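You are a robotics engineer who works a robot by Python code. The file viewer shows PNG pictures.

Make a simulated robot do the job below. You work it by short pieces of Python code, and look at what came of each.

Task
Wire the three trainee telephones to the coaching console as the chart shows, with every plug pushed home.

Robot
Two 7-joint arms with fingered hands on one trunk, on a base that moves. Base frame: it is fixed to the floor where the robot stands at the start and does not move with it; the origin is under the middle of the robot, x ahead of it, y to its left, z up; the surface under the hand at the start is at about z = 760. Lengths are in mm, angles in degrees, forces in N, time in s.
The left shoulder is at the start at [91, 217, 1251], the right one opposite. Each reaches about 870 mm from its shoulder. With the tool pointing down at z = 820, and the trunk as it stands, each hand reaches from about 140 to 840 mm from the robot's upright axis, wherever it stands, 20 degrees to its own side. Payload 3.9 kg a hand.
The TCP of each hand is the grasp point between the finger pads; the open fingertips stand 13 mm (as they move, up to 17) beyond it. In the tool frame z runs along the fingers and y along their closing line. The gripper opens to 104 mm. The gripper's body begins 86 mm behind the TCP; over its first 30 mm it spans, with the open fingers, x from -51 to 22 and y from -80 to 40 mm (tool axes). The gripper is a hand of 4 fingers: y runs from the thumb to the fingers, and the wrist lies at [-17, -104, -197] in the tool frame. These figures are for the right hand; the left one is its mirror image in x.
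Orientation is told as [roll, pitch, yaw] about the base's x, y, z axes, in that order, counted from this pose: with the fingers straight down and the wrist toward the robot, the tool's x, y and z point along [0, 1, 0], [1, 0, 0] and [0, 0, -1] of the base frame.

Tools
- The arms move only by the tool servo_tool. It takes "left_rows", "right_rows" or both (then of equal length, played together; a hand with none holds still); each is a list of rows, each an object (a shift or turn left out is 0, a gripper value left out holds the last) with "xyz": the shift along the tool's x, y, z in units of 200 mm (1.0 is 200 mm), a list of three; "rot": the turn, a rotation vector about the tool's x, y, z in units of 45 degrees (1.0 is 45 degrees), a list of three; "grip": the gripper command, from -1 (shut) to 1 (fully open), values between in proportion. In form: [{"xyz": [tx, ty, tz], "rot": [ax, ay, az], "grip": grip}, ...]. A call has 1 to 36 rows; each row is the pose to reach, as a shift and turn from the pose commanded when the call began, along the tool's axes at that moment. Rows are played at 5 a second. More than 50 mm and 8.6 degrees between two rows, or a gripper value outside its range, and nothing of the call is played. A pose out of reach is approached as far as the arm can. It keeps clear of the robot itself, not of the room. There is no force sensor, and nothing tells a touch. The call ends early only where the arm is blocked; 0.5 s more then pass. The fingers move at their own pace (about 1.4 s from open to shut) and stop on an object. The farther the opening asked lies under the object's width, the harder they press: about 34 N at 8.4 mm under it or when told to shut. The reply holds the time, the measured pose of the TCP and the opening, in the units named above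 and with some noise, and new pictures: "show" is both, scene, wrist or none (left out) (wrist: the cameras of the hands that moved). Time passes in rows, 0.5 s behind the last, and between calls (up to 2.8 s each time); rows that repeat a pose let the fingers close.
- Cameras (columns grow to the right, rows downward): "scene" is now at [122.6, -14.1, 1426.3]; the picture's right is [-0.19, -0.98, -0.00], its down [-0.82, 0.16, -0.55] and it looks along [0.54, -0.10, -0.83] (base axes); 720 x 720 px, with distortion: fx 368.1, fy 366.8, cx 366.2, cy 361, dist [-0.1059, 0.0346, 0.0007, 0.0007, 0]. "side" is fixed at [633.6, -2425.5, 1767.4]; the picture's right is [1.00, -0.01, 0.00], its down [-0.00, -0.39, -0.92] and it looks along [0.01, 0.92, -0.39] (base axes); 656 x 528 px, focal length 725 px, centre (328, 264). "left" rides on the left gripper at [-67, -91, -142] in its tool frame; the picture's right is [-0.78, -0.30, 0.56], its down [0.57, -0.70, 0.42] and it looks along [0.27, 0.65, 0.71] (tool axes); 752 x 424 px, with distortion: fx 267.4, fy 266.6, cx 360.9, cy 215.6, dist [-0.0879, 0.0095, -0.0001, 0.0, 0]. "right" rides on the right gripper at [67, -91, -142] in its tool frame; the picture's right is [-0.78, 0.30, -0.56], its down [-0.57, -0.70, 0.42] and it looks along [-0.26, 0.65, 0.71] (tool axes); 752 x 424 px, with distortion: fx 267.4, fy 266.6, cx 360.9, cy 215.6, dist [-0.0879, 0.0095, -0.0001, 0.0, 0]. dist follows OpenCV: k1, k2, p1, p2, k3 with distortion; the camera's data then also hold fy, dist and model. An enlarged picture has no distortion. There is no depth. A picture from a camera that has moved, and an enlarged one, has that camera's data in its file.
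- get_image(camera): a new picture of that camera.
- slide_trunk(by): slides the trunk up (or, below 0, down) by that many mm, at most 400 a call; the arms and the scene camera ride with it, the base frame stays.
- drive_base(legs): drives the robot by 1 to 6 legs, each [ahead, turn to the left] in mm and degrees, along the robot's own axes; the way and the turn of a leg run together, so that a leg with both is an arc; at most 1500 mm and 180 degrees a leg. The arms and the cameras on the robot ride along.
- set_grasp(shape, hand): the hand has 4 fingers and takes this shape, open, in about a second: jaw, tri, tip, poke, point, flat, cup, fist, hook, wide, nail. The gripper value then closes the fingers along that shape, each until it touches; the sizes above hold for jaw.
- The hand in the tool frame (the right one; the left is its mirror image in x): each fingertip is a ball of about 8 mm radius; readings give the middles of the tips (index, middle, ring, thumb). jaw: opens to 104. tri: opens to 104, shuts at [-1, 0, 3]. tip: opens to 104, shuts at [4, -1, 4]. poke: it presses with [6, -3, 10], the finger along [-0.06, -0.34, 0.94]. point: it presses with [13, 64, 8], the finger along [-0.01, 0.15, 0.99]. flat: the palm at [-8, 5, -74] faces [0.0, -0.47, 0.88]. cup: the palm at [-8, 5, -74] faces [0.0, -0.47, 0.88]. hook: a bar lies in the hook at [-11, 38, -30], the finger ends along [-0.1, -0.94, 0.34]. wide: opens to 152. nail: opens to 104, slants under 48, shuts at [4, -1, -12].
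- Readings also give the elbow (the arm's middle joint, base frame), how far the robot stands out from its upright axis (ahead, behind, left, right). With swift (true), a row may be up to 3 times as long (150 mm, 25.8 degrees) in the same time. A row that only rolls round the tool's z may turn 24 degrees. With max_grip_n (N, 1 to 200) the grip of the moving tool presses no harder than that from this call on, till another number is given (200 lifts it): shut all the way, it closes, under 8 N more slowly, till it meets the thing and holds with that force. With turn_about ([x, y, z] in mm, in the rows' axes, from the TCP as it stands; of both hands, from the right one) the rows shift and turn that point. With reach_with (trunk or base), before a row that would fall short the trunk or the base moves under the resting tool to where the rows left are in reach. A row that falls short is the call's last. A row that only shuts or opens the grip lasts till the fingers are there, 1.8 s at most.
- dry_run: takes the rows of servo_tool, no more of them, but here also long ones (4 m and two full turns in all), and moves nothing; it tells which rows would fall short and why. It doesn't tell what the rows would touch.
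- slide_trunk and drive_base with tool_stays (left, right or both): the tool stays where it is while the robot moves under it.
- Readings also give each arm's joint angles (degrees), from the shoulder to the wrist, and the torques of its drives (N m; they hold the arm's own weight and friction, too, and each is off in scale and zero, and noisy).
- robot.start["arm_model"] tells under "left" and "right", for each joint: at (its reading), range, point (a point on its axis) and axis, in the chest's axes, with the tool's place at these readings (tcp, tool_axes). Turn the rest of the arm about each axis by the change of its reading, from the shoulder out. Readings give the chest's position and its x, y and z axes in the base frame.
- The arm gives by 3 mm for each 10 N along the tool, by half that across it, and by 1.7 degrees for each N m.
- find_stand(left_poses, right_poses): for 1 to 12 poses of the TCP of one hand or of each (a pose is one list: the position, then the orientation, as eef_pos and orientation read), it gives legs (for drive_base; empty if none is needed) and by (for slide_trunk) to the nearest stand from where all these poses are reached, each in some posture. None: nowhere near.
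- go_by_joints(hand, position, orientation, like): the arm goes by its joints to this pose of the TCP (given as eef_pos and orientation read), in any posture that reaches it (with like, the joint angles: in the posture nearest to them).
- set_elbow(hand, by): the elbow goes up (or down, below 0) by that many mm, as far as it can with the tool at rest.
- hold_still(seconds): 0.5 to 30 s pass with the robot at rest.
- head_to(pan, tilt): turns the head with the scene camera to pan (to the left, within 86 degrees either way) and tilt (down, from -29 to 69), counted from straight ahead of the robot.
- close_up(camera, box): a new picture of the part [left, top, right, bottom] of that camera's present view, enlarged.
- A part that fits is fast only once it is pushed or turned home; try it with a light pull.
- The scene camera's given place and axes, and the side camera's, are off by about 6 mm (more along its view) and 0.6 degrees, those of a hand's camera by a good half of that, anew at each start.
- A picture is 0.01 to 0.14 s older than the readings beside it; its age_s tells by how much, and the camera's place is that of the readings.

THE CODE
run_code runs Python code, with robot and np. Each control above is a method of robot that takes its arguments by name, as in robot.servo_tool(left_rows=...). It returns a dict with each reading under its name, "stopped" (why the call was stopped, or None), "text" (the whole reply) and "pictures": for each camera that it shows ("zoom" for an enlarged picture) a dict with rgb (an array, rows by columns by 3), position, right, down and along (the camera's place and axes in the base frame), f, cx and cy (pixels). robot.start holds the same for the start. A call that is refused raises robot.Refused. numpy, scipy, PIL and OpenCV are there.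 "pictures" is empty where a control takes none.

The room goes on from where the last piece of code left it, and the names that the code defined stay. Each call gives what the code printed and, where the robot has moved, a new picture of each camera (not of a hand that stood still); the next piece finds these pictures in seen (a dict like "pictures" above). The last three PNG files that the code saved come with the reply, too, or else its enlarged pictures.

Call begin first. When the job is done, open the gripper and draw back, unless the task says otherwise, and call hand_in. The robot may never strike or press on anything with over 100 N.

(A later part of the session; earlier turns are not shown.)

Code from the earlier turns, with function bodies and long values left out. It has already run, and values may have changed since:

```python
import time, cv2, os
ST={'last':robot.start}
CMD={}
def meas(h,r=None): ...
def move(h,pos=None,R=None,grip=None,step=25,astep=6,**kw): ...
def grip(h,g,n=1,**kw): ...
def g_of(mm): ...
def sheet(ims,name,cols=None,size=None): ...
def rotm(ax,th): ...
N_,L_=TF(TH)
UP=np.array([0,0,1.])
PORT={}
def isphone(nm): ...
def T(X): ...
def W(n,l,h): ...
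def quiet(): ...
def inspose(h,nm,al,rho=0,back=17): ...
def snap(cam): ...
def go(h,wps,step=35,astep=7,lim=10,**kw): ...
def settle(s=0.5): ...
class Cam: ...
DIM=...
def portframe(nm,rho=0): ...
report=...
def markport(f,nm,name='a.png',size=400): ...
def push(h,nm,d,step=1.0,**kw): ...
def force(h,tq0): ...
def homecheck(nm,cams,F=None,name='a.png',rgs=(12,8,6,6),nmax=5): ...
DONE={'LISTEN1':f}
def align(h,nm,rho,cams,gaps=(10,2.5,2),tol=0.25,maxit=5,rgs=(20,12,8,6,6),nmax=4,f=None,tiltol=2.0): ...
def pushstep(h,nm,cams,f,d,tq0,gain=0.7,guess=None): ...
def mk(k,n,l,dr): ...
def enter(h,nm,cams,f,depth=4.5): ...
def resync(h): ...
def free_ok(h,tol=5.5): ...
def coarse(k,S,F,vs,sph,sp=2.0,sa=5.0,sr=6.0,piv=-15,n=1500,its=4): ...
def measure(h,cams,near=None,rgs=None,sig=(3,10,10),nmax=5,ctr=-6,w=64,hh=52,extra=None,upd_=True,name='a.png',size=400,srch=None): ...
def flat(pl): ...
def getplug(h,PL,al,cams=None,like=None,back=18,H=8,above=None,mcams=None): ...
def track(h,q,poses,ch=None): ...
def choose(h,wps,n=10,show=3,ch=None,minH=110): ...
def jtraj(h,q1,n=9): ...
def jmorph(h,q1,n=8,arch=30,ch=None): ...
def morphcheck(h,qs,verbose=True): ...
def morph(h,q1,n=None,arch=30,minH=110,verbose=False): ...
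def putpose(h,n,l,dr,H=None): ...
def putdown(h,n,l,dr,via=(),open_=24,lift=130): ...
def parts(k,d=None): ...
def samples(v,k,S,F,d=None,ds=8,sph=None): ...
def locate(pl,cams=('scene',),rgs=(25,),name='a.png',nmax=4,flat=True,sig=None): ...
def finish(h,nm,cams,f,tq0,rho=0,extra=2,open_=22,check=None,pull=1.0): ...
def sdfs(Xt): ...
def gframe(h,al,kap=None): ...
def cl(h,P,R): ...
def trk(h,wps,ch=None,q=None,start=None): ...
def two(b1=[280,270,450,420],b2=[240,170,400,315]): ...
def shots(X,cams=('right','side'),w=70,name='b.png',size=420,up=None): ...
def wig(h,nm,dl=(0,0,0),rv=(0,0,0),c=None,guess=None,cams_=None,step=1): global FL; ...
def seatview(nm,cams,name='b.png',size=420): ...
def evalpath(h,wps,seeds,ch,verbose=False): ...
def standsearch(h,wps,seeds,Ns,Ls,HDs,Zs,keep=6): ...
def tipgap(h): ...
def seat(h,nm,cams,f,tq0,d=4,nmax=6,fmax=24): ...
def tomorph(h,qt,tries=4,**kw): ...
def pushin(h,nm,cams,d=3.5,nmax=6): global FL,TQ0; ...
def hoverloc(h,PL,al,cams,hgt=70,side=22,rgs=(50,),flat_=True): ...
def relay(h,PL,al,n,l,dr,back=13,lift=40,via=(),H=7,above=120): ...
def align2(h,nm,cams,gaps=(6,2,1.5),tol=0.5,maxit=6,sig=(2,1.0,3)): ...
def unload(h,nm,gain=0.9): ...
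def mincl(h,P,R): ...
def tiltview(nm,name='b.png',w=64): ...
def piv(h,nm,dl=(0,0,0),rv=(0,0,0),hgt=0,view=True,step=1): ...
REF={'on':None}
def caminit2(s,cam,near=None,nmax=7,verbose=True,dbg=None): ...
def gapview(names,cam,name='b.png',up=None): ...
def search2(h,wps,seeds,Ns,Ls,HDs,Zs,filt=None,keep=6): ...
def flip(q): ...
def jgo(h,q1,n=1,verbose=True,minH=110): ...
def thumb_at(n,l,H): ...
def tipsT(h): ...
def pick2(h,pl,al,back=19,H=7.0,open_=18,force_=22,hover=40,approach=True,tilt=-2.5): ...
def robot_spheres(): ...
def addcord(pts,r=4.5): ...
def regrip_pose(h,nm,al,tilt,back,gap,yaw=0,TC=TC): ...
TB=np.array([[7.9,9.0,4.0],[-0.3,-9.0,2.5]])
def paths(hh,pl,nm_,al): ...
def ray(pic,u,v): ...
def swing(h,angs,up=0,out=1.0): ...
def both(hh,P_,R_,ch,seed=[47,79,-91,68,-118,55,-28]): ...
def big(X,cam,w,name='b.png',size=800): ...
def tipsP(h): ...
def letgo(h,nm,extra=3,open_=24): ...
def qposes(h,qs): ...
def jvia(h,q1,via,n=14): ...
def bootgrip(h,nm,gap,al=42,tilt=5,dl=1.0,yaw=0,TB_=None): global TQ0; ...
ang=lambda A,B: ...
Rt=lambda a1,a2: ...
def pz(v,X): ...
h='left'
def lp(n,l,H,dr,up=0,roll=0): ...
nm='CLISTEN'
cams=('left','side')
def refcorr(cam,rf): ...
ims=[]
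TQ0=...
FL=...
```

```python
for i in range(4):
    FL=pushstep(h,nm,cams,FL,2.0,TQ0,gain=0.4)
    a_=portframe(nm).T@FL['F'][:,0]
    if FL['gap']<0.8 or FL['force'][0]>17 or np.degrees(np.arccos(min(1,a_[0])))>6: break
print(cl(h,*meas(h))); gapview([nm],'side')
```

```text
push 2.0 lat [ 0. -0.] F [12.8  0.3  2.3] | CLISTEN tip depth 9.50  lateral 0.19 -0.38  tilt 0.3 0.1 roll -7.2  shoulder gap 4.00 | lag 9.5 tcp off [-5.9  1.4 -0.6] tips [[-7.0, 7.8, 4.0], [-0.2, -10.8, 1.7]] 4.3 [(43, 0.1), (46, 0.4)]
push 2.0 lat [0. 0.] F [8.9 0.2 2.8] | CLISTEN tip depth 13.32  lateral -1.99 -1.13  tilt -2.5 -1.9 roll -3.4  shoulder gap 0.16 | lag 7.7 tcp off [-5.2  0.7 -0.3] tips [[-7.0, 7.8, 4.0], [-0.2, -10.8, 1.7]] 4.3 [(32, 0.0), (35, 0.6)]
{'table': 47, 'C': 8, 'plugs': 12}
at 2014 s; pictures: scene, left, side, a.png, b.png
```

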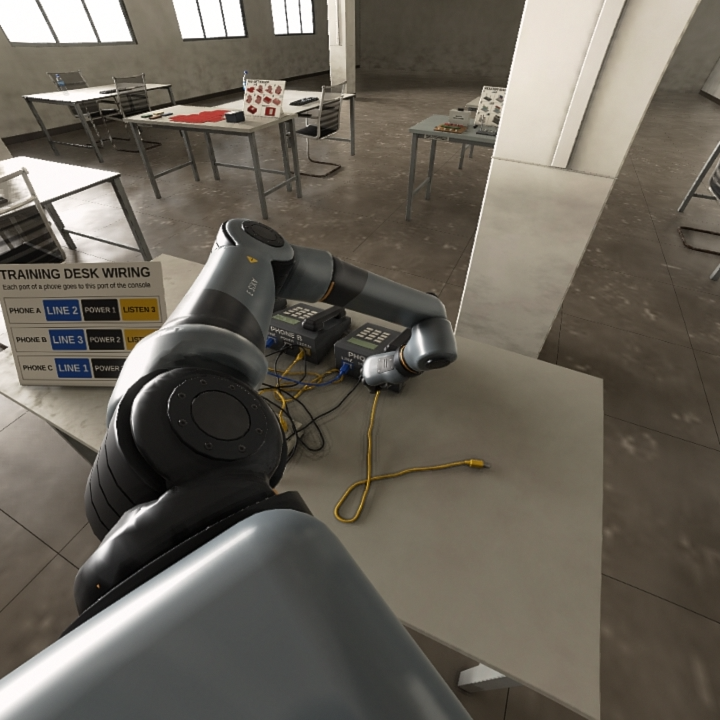

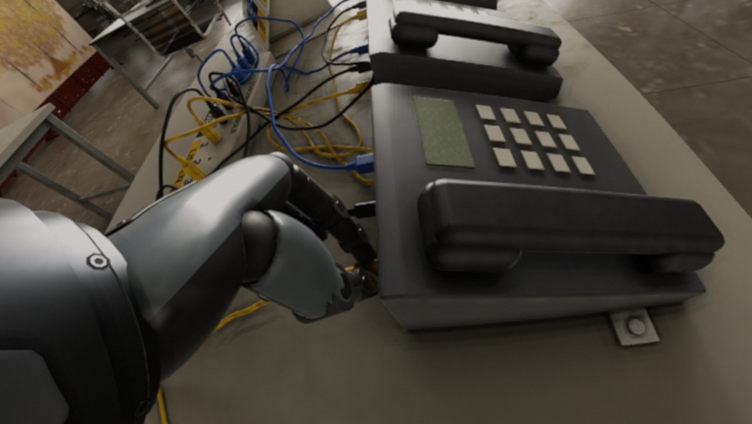

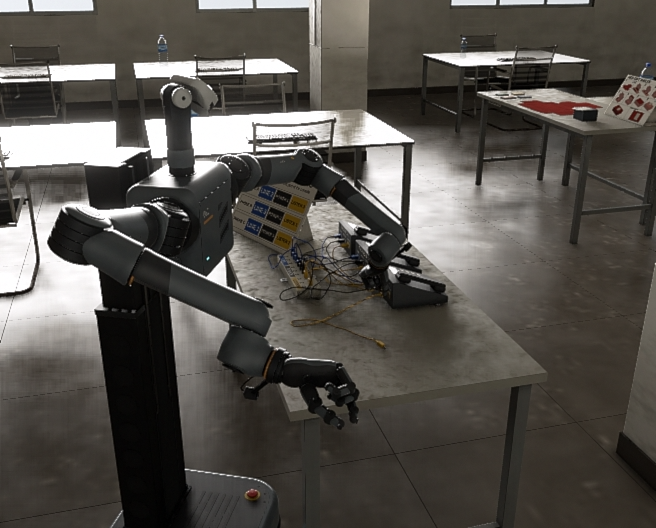

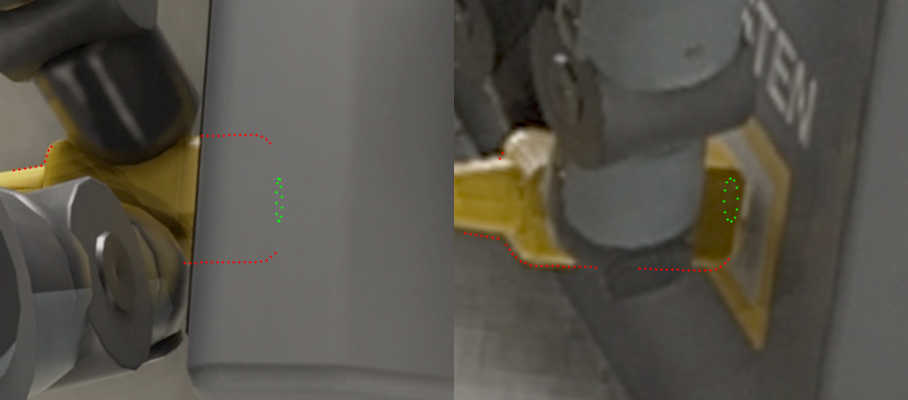

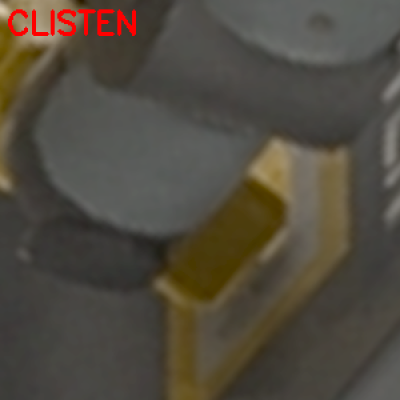

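```python
letgo(h,nm,extra=3.5,open_=22)
p,R=CMD[h]
r=go(h,[(p+UP*25-N_*12,R),(p+UP*45-N_*45,R)],step=8); settle()
f=homecheck(nm,cams); DONE[nm]=f
gapview(['CLISTEN','CPOWER','CLINE'],'left')
```

```text
pressed [13.9  0.9  1.1]
unloaded [8.1 0.8 1.7]
[2.1 1.1 1.2]
  ref CPOWER cam corr (N,L,H) [-0.56 -0.58 -0.33] [(86, 0.7)]
CLISTEN tip depth 13.98  lateral -0.21 -0.49  tilt 0.2 -1.1 roll -7.3  shoulder gap -0.48
[(89, 0.2), (45, 0.2)]
at 2024 s; pictures: scene, left, side, a.png, b.png
```

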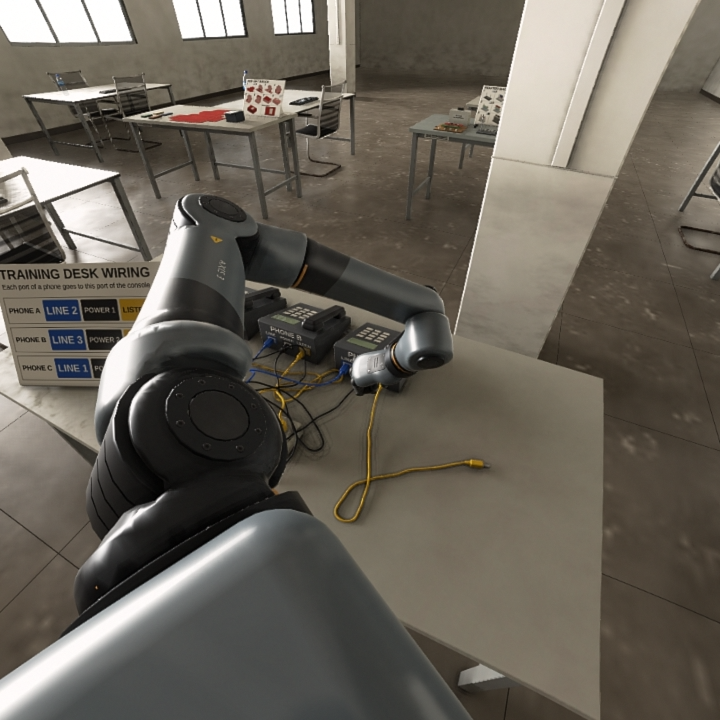

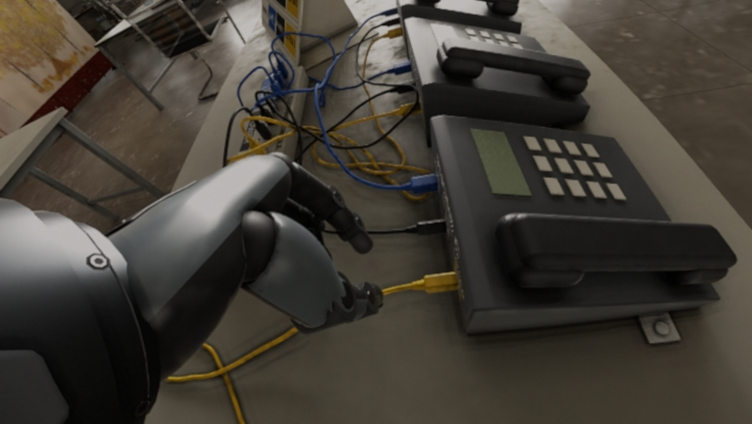

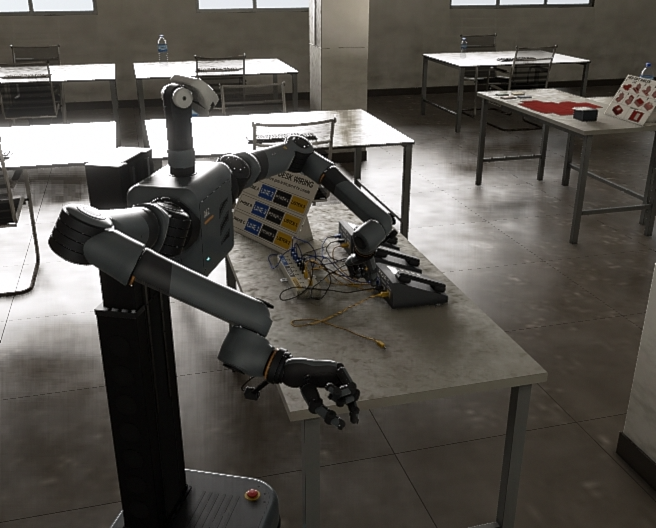

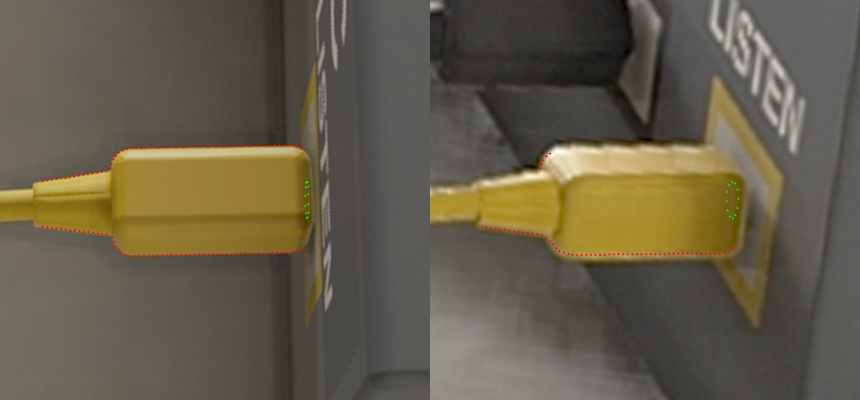

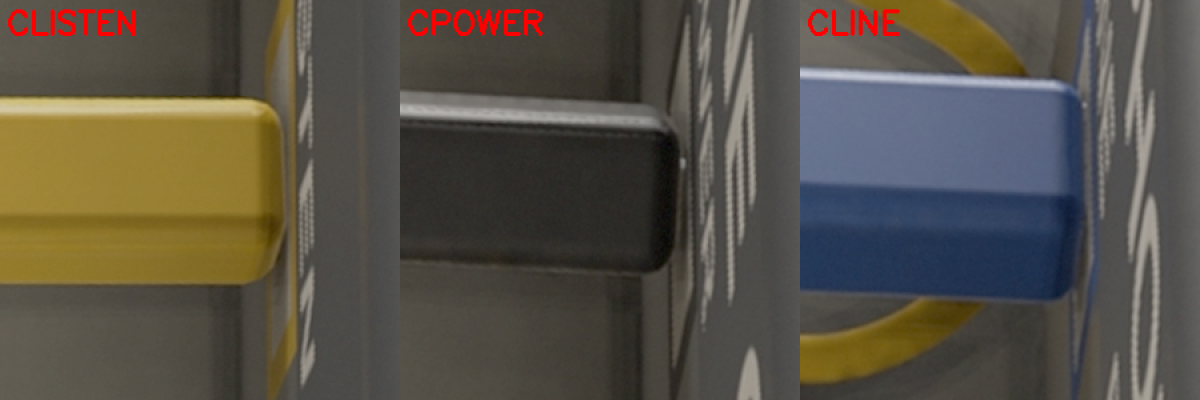

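```python
p,R=CMD[h]
cp=T(snap('left')['position']); print(cp.round(1))
r=go(h,[(p+N_*(214.5-cp[0])+UP*5,R)],step=6); settle(); print(T(snap('left')['position']).round(1),cl(h,*meas(h)))
def gapview2(names,cam,name='b.png',w=16,up=None,size=400):
    ims=[]
    for n_ in names:
        try:
            a_=portframe(n_)[:,0]; c=Cam(cam,PORT[n_],0,verbose=False); v=c.view(PORT[n_]-a_*2,(L_ if isphone(n_) else UP) if up is None else up,w,w); im=(255*(v['rgb']/255.)**0.55).astype(np.uint8).copy(); cv2.putText(im,n_,(5,25),0,0.8,(255,0,0),2); ims.append(im)
        except Exception as e: print(n_,e)
    sheet(ims,name,size=size)
gapview2(['CLISTEN','CPOWER','CLINE'],'left',w=20)
gapview2(['BLISTEN','BPOWER','BLINE'],'left','a.png',w=24)
```

```text
[ 199.1 -336.2  254.5]
[ 215.1 -335.   260.6] {'C': 43, 'plugs': 60}
at 2025 s; pictures: scene, left, side, b.png, a.png
```

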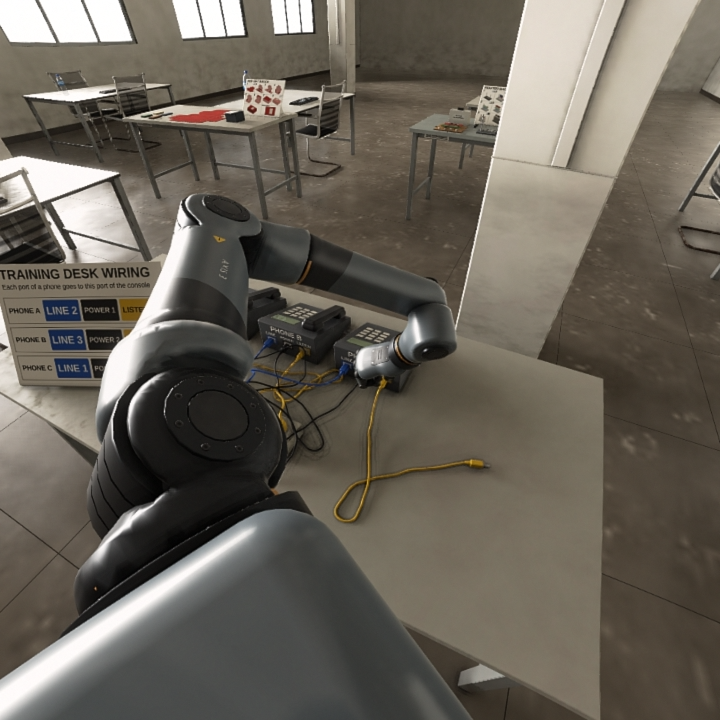

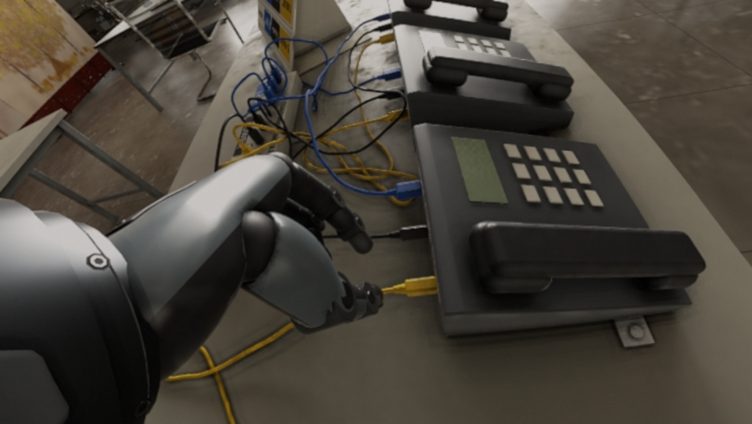

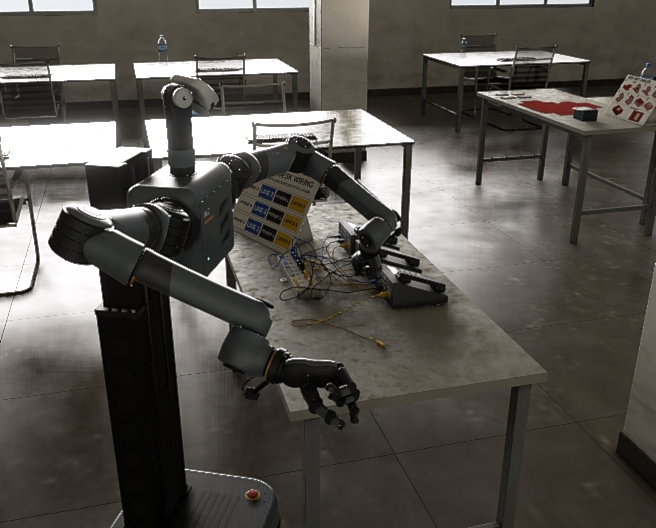

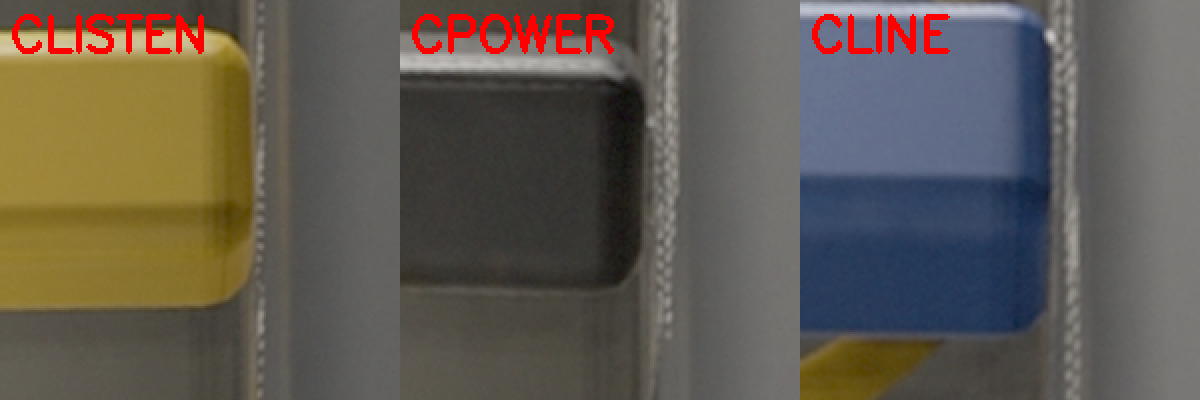

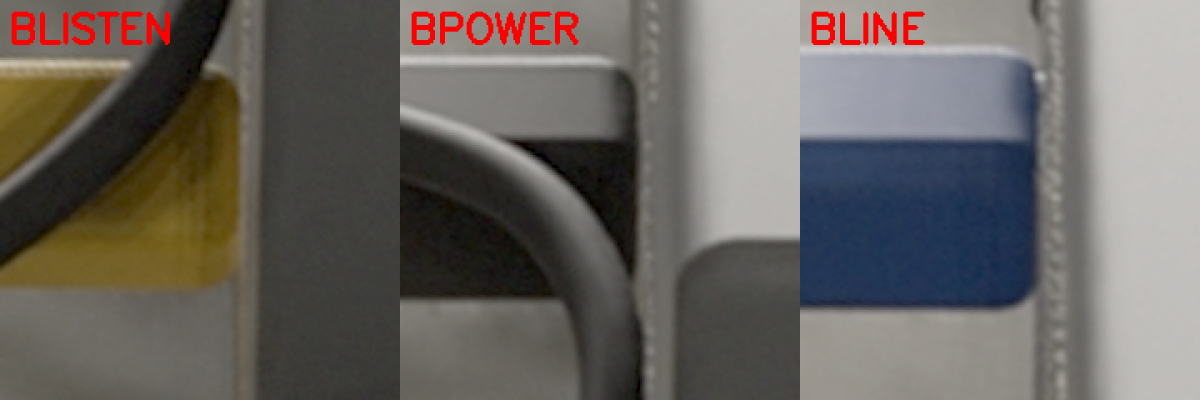

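```python
nm='CPOWER'; REF['on']='CLINE'
Pi,Ri=inspose(h,nm,60,0,back=19)
Ri2=rotm(UP,np.radians(-5))@Ri
# fingertip-centred pose
tp=np.array(ST['last'][h+'_fingertips'])[[0,3]]; print(tp)
tc=np.array([-3.8,-1.5,3.5])
X=PORT[nm]-N_*19+UP*1.0
Pg=X-Ri@tc
print(cl(h,Pg,Ri),T(Pg),T(Pi))
w=[(Pg+UP*55-N_*25,Ri),(Pg+UP*22-N_*4,Ri)]
trk(h,w); r=go(h,w,step=10); settle()
print(tipsT(h),T(PORT[nm]))
big(PORT[nm]-N_*15,'left',70,'a.png',size=500); big(PORT[nm]-N_*15,'side',70,'b.png',size=500)
```

```text
[[ -8.4  17.9   3.7]
 [  0.1 -20.7   3.3]]
{'table': 41, 'C': 15, 'plugs': 7} [ 195.33 -219.68   40.18] [ 195.33 -219.68   39.18]
[ 170. -220.   95.] q [  55.   93.  -85.  103. -123.   78.    1.] m 32 clr 152 body 286 other 309
[ 191. -220.   62.] q [  53.   87.  -86.   95. -124.   75.   -0.] m 38 clr 116 body 286 other 309
[array([ 194.2, -200. ,   60.4]), array([ 197.5, -239.4,   62.9])] [ 219.61 -219.93   38.18]
at 2028 s; pictures: scene, left, side, a.png, b.png
```

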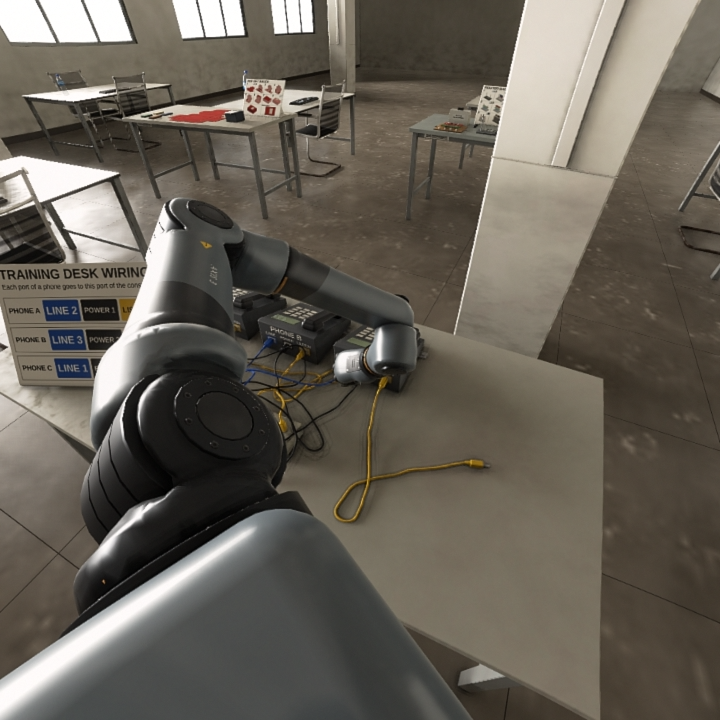

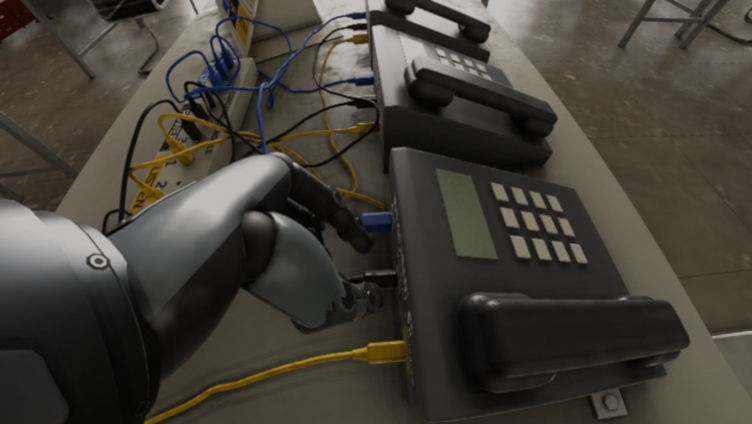

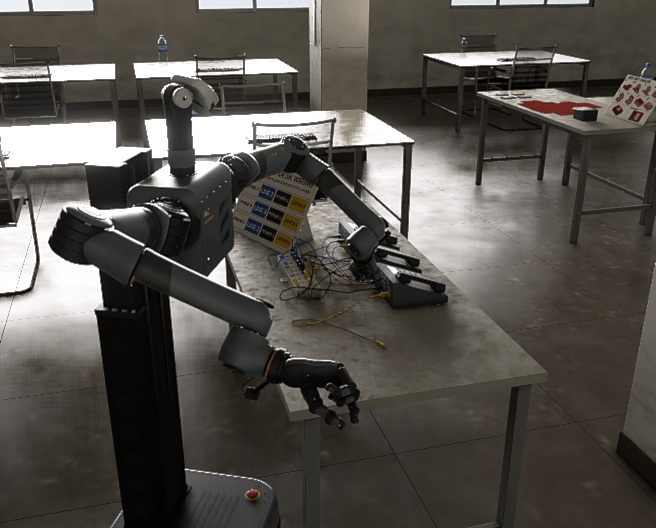

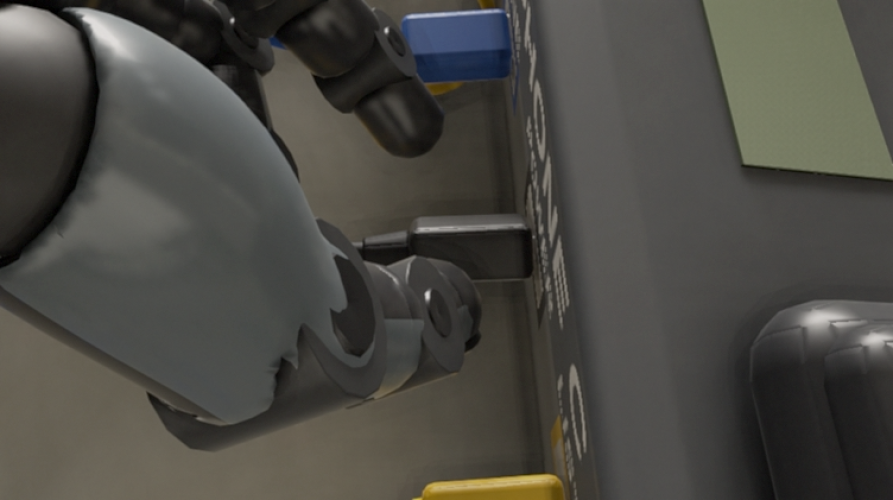

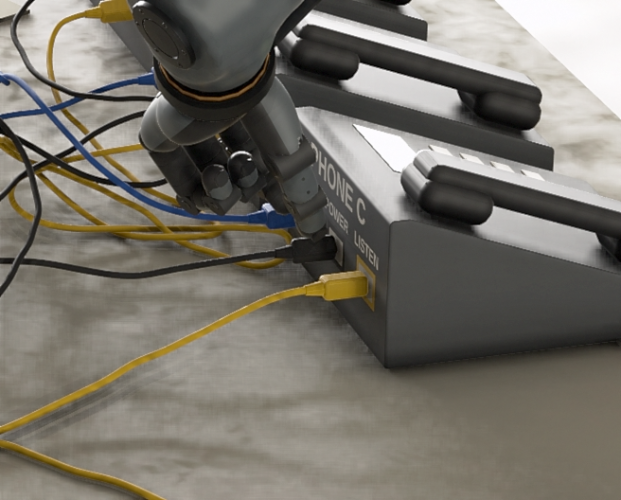

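```python
r=go(h,[(Pg-UP*0.5,Ri)],step=4); settle(); print(tipsT(h),free_ok(h))
TQ0=np.mean([settle()[h+'_joint torques'] for i in range(2)],0)
grip(h,g_of(10),2,max_grip_n=6); grip(h,-1,3,max_grip_n=22); settle(); F0=portframe(nm)
print(tipsT(h),tipgap(h),(F0.T@force(h,TQ0)).round(1))
for i in range(6):
    push(h,nm,2.0); settle(); Fo=F0.T@force(h,TQ0); print(Fo.round(1),tipsT(h))
    if Fo[0]>12: break
push(h,nm,-5,step=1.5); settle(); unload(h,nm); push(h,nm,-2,step=1.5); settle(); print((F0.T@force(h,TQ0)).round(1))
grip(h,g_of(22),3)
p,R=CMD[h]; r=go(h,[(p+UP*25-N_*10,R),(p+UP*50-N_*20,R)],step=8); settle()
cp=T(snap('left')['position']); print(cp.round(1)); p,R=CMD[h]
Rr=rotm(L_,np.radians(11))@R
quiet()
```

```text
CLEARANCE  (np.float64(6.410131989141583), 'plugs', 5, 'hand') 6
[array([ 194.1, -200. ,   60.6]), array([ 197.4, -239.3,   62.9])] True
[array([ 197.1, -224.5,   65.8]), array([ 184.4, -217. ,   60.1])] -0.22501980983811087 [ 0.1 -0.3 -0.2]
[ 0.2 -0.2 -0.1] [array([ 199.5, -223.9,   65.3]), array([ 186.8, -216.4,   59.7])]
[ 0.1 -0.1 -0.2] [array([ 200.5, -224.5,   66. ]), array([ 187.8, -217.1,   60.4])]
[ 0.1  0.5 -0.3] [array([ 203.9, -223.7,   64.8]), array([ 191.2, -216.2,   59.1])]
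[ 0.3  0.3 -0.2] [array([ 206.2, -224.6,   64.8]), array([ 193.4, -217.1,   59.2])]
[0.1 0.5 0.3] [array([ 206.3, -224.8,   64.2]), array([ 193.6, -217.4,   58.6])]
[ 0.2  0.4 -0. ] [array([ 209.1, -225.2,   64.6]), array([ 196.4, -217.8,   58.9])]
unloaded [ 0.4 -0.2  0.1]
[ 0.   0.4 -0.1]
[ 185.1 -283.3  283.6]
at 2047 s; pictures: scene, left, side, n.png
```

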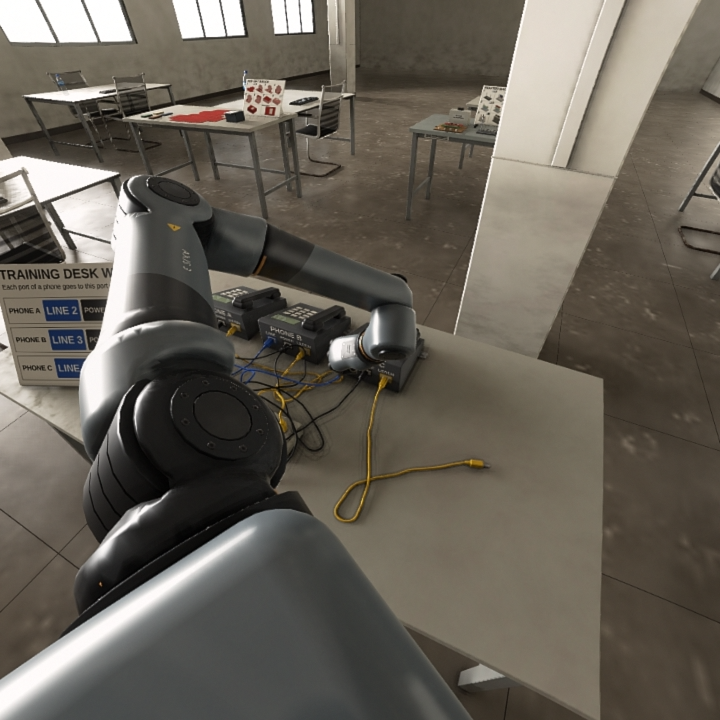

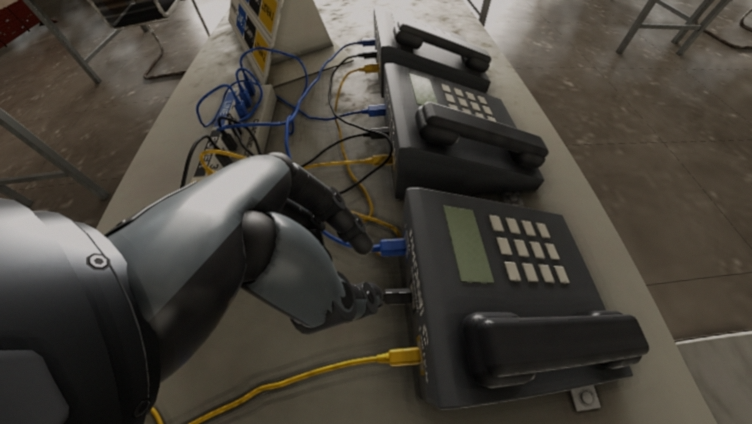

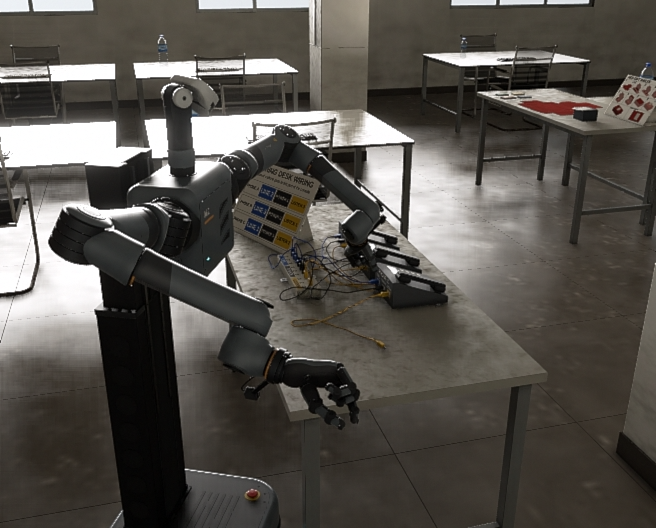

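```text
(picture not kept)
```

```python
r=go(h,[(Pg+UP*22-N_*4,Ri)],step=8); assert r is not None
r=go(h,[(Pg-UP*0.5,Ri)],step=4,lim=4); assert r is not None
settle(); print(tipsT(h)); assert free_ok(h)
TQ0=np.mean([settle()[h+'_joint torques'] for i in range(2)],0)
grip(h,g_of(8),2,max_grip_n=6); settle(); print(tipsT(h),tipgap(h)); assert tipgap(h)>6
grip(h,-1,3,max_grip_n=22); settle(); F0=portframe(nm)
print(tipsT(h),tipgap(h),(F0.T@force(h,TQ0)).round(1)); assert tipgap(h)>4.5
for i in range(6):
    push(h,nm,2.0); settle(); Fo=F0.T@force(h,TQ0); print(Fo.round(1),tipsT(h))
    if Fo[0]>12: break
big(PORT[nm]-N_*15,'side',70,'b.png',size=500)
```

```text
[array([ 198.5, -200.9,   35.8]), array([ 201.2, -239. ,   40.2])]
[array([ 200.6, -206.3,   37.4]), array([ 199.2, -234.3,   39.5])] 12.169664534743756
[array([ 201. , -210. ,   39.7]), array([ 197.9, -232.7,   38.6])] 6.994782016796769 [-2.  -2.7  1.2]
[ 1.9 -3.2  1. ] [array([ 201.4, -209.8,   39.9]), array([ 198.4, -232.5,   38.7])]
[ 3.5 -3.5  0.7] [array([ 201.4, -208.9,   40.3]), array([ 198.4, -231.7,   39.2])]
[ 6.7 -3.4  0.6] [array([ 201.6, -209.1,   40.4]), array([ 198.6, -231.9,   39.2])]
[ 8.7 -3.6  0.3] [array([ 201.1, -208.7,   40.6]), array([ 198.1, -231.4,   39.5])]
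[ 5.9 -6.9  1.7] [array([ 205.4, -210.5,   42.4]), array([ 204.5, -228.4,   44.1])]
[ 5.1 -6.8  0.7] [array([ 209.9, -209.8,   41.5]), array([ 208.6, -228.8,   43. ])]
at 2062 s; pictures: scene, left, side, b.png
```

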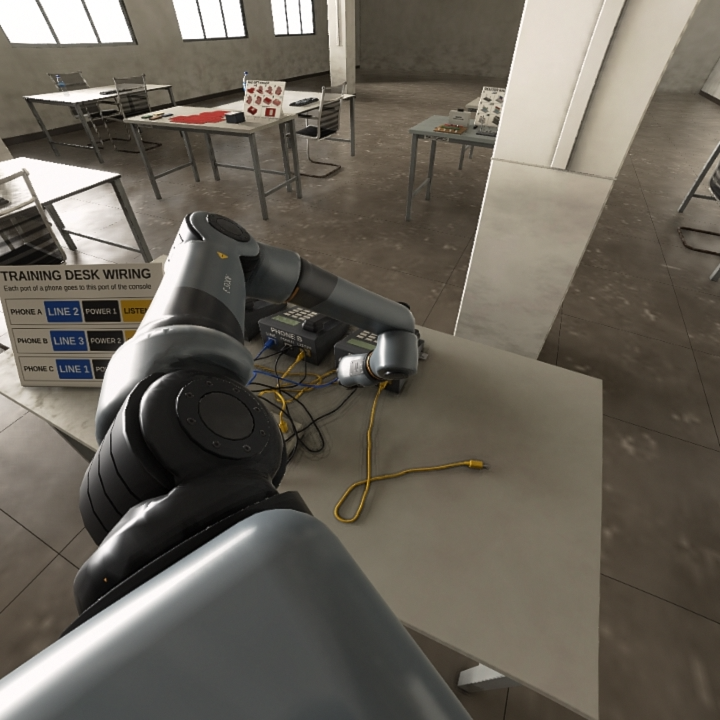

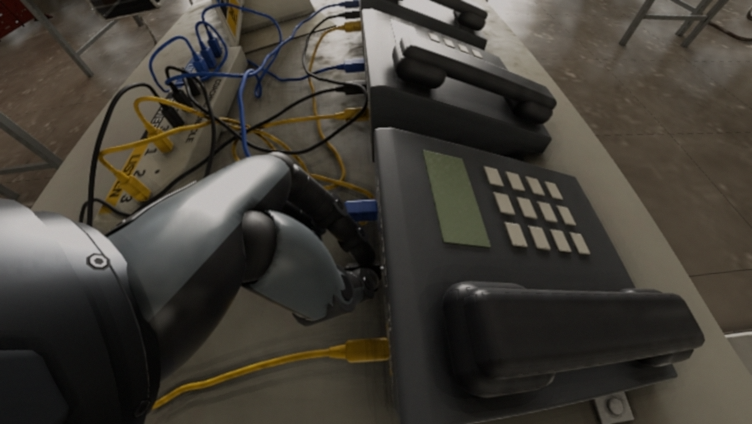

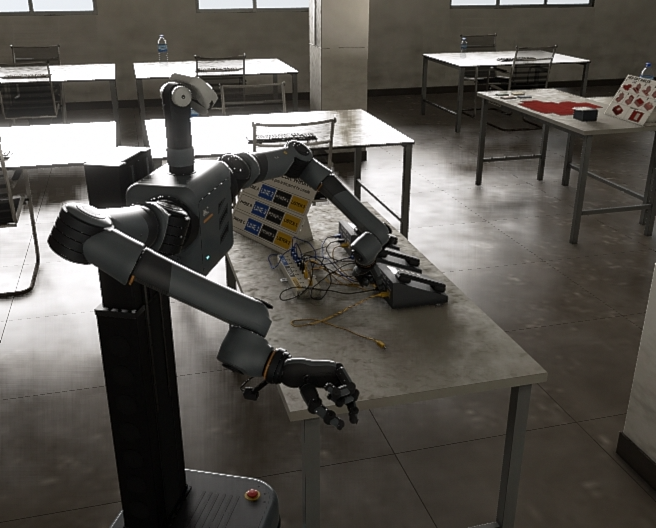

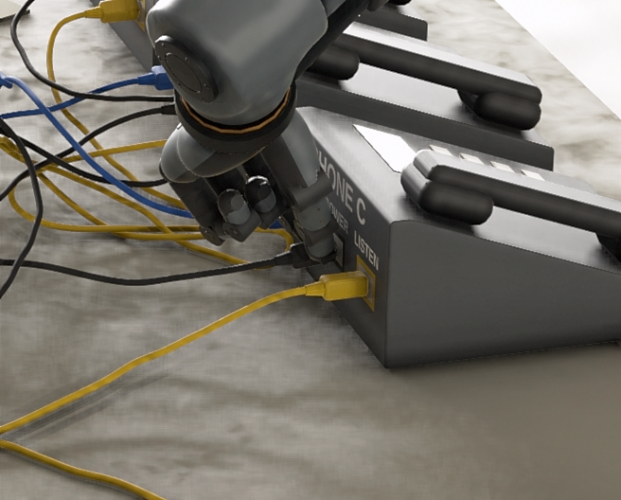

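```python
grip(h,g_of(22),3); settle()
p,R=CMD[h]; r=move(h,p-N_*8+UP*3,R,step=3)
p,R=CMD[h]; r=go(h,[(p+UP*25-N_*8,R),(p+UP*45-N_*25,R)],step=8,lim=0); assert r is not None
Rv=rotm(L_,np.radians(11))@R
p,R=CMD[h]; r=go(h,[(W(168,-270,92),Rv)],step=10); assert r is not None
settle(); cp=T(snap('left')['position']); print(cp.round(1))
p,R=CMD[h]; r=go(h,[(p+N_*(214.5-cp[0]),R)],step=6); settle(); print(T(snap('left')['position']).round(1),cl(h,*meas(h)))
gapview2(['CLISTEN','CPOWER','CLINE'],'left',w=20)
f=homecheck('CPOWER',cams)
```

```text
[ 208.4 -334.1  258.1]
[ 215.6 -335.3  258.8] {'C': 37, 'plugs': 52}
  ref CLINE cam corr (N,L,H) [-0.6  -0.63 -0.44] [(91, 0.2)]
CPOWER tip depth 8.94  lateral -0.98 -0.61  tilt -0.1 -1.9 roll 20.3  shoulder gap 0.26
[(91, 0.2), (86, 0.6)]
at 2071 s; pictures: scene, left, side, b.png, a.png
```

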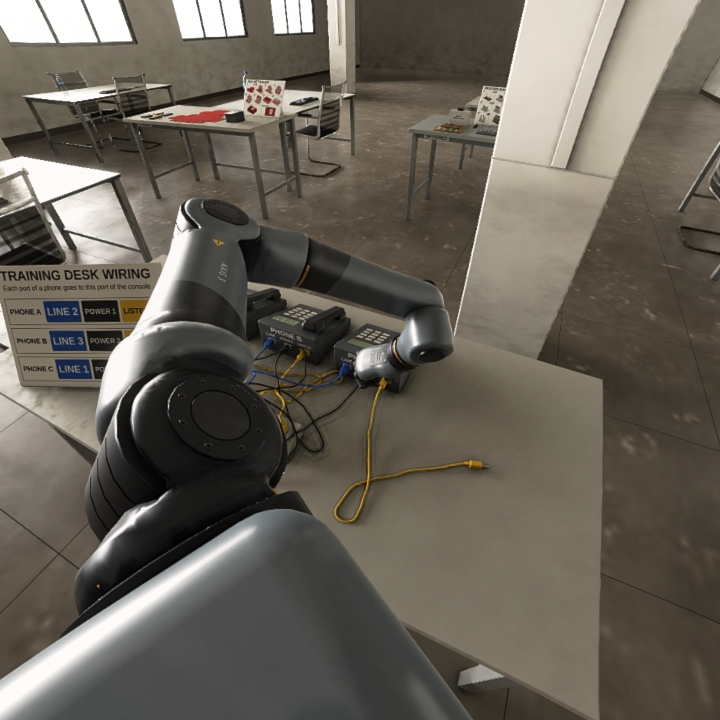

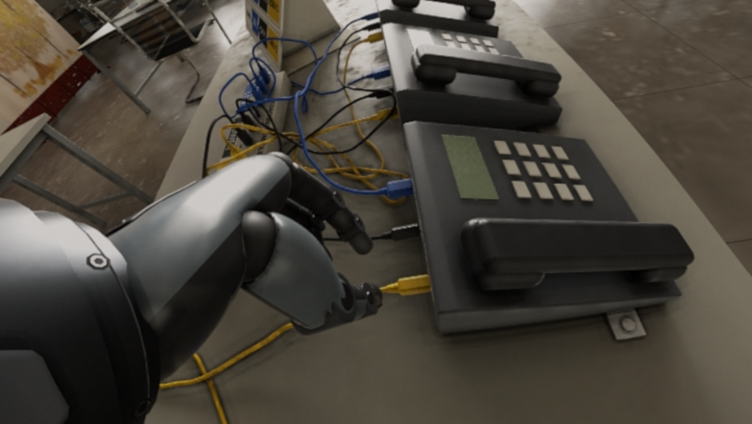

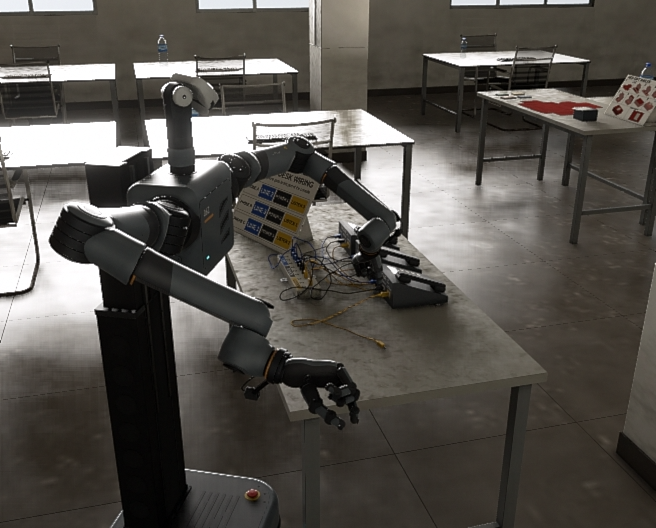

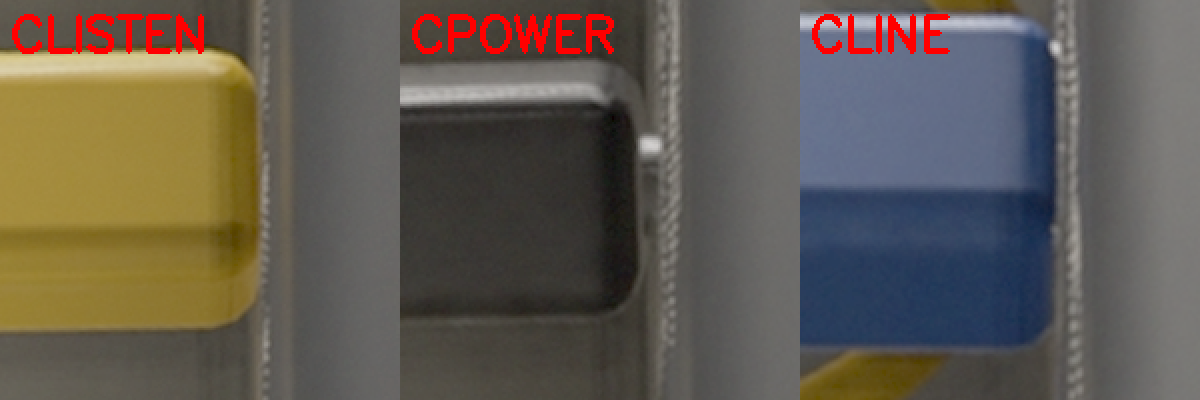

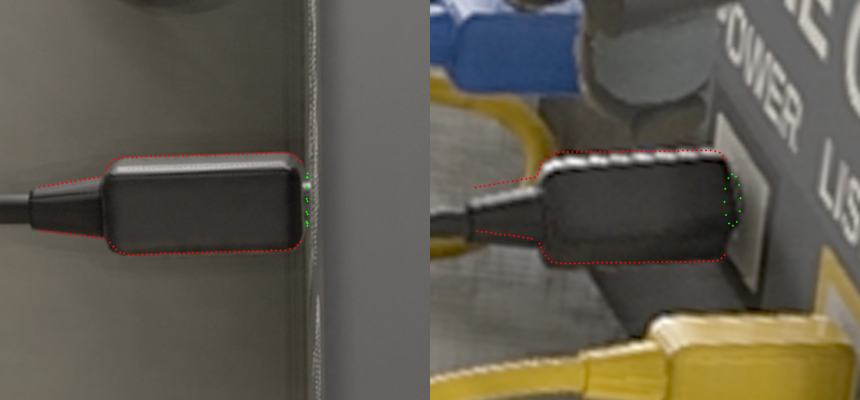

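```python
print(TB, DIM['POWER'])
F1=rotm(L_,np.radians(-4))@DONE['CPOWER']['F']
f=homecheck('CPOWER',cams,F=F1,rgs=(16,10,6,6))
print('boot',T(f['S']-f['F'][:,0]*30.5).round(1),'port',T(PORT[nm]).round(1))
for al in (42,50,56):
  for tilt in (5,0):
    Pb,Rb,tc=regrip_pose(h,nm,al,tilt,30.5,1.0,TC=TB)
    print(al,tilt,cl(h,Pb,Rb),[T(Pb+Rb@t).round(1) for t in tc]); trk(h,[(Pb+UP*40-N_*10,Rb),(Pb,Rb)])
```

```text
[[ 7.9  9.   4. ]
 [-0.3 -9.   2.5]] [26.  11.8 12.   2.7  9.2  5.5  5.5  9.8  4.1  2.7]
  ref CLINE cam corr (N,L,H) [-0.6  -0.63 -0.44] [(91, 0.3)]
CPOWER tip depth 8.78  lateral 0.18 -0.26  tilt 4.5 0.3 roll 35.6  shoulder gap 0.39
[(90, 0.2), (99, 0.4)]
boot [ 188.8 -219.5   35.2] port [ 219.6 -219.9   38.2]
42 5 {'table': 22, 'C': 31, 'plugs': 14} [array([ 188.6, -210. ,   38.5]), array([ 187.7, -229.8,   37.9])]
[ 173. -222.   78.] q [  50.   87.  -85.  106. -141.   81.   26.] m 23 clr 142 body 257 other 310
[ 183. -222.   38.] q [  48.   81.  -86.   98. -143.   78.   28.] m 21 clr 109 body 264 other 310
42 0 {'table': 22, 'C': 33, 'plugs': 13} [array([ 189.4, -210.1,   38.5]), array([ 186.8, -229.8,   37.9])]
[ 173. -221.   78.] q [  49.   89.  -86.  108. -144.   78.   24.] m 20 clr 148 body 251 other 310
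[ 183. -221.   38.] q [  47.   83.  -87.  101. -146.   75.   26.] m 18 clr 116 body 258 other 310
50 5 {'table': 30, 'C': 28, 'plugs': 14} [array([ 188.6, -210. ,   38.3]), array([ 187.6, -229.8,   38. ])]
[ 173. -222.   78.] q [  51.   88.  -84.  103. -132.   79.   16.] m 32 clr 138 body 277 other 309
[ 183. -222.   38.] q [  49.   82.  -85.   96. -134.   76.   17.] m 30 clr 101 body 283 other 310
50 0 {'table': 30, 'C': 30, 'plugs': 13} [array([ 189.4, -210.1,   38.3]), array([ 186.8, -229.8,   38. ])]
[ 173. -221.   78.] q [  51.   90.  -85.  106. -135.   76.   14.] m 29 clr 144 body 271 other 310
[ 183. -221.   38.] q [  48.   84.  -86.   98. -137.   74.   15.] m 27 clr 107 body 276 other 310
56 5 {'table': 36, 'C': 26, 'plugs': 14} [array([ 188.6, -210. ,   38.2]), array([ 187.6, -229.8,   38.2])]
[ 173. -222.   79.] q [  52.   88.  -84.  100. -126.   79.    9.] m 32 clr 136 body 285 other 309
[ 183. -222.   39.] q [  50.   82.  -85.   93. -128.   76.    9.] m 36 clr 96 body 284 other 310
56 0 {'table': 36, 'C': 28, 'plugs': 13} [array([ 189.5, -210.1,   38.2]), array([ 186.8, -229.8,   38.2])]
[ 173. -221.   79.] q [  51.   90.  -84.  103. -128.   77.    6.] m 34 clr 141 body 286 other 309
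[ 183. -221.   39.] q [  49.   84.  -85.   95. -131.   74.    7.] m 33 clr 102 body 286 other 310
at 2071 s; pictures: a.png
```

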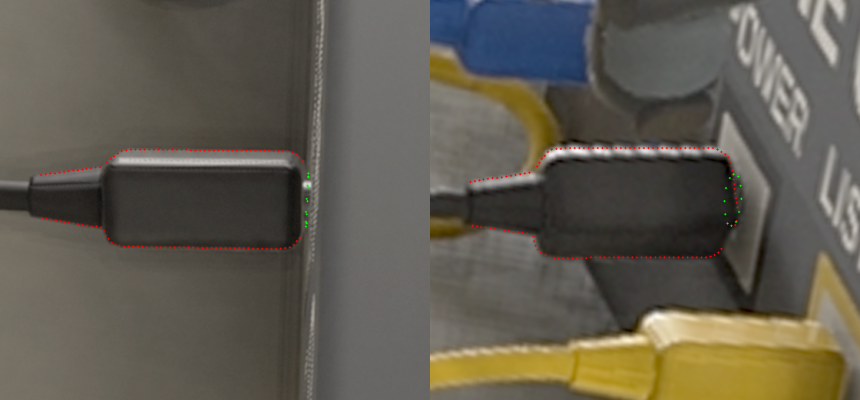

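```python
Pb,Rb,tc=regrip_pose(h,nm,47,3,32,1.0,TC=TB); Pb=Pb-UP*2.6
grip(h,g_of(16),2)
w=[(Pb+UP*50-N_*12,Rb),(Pb+UP*18-N_*3,Rb)]
r=go(h,w,step=10,lim=6); assert r is not None
r=go(h,[(Pb,Rb)],step=4,lim=4); assert r is not None
settle(); print(tipsT(h),free_ok(h))
big(PORT[nm]-N_*25,'left',50,'a.png',size=450); big(PORT[nm]-N_*35,'side',70,'b.png',size=500)
```

```text
[array([ 184.5, -203.6,   33.3]), array([ 186.2, -236.6,   35.4])] True
at 2076 s; pictures: scene, left, side, a.png, b.png
```

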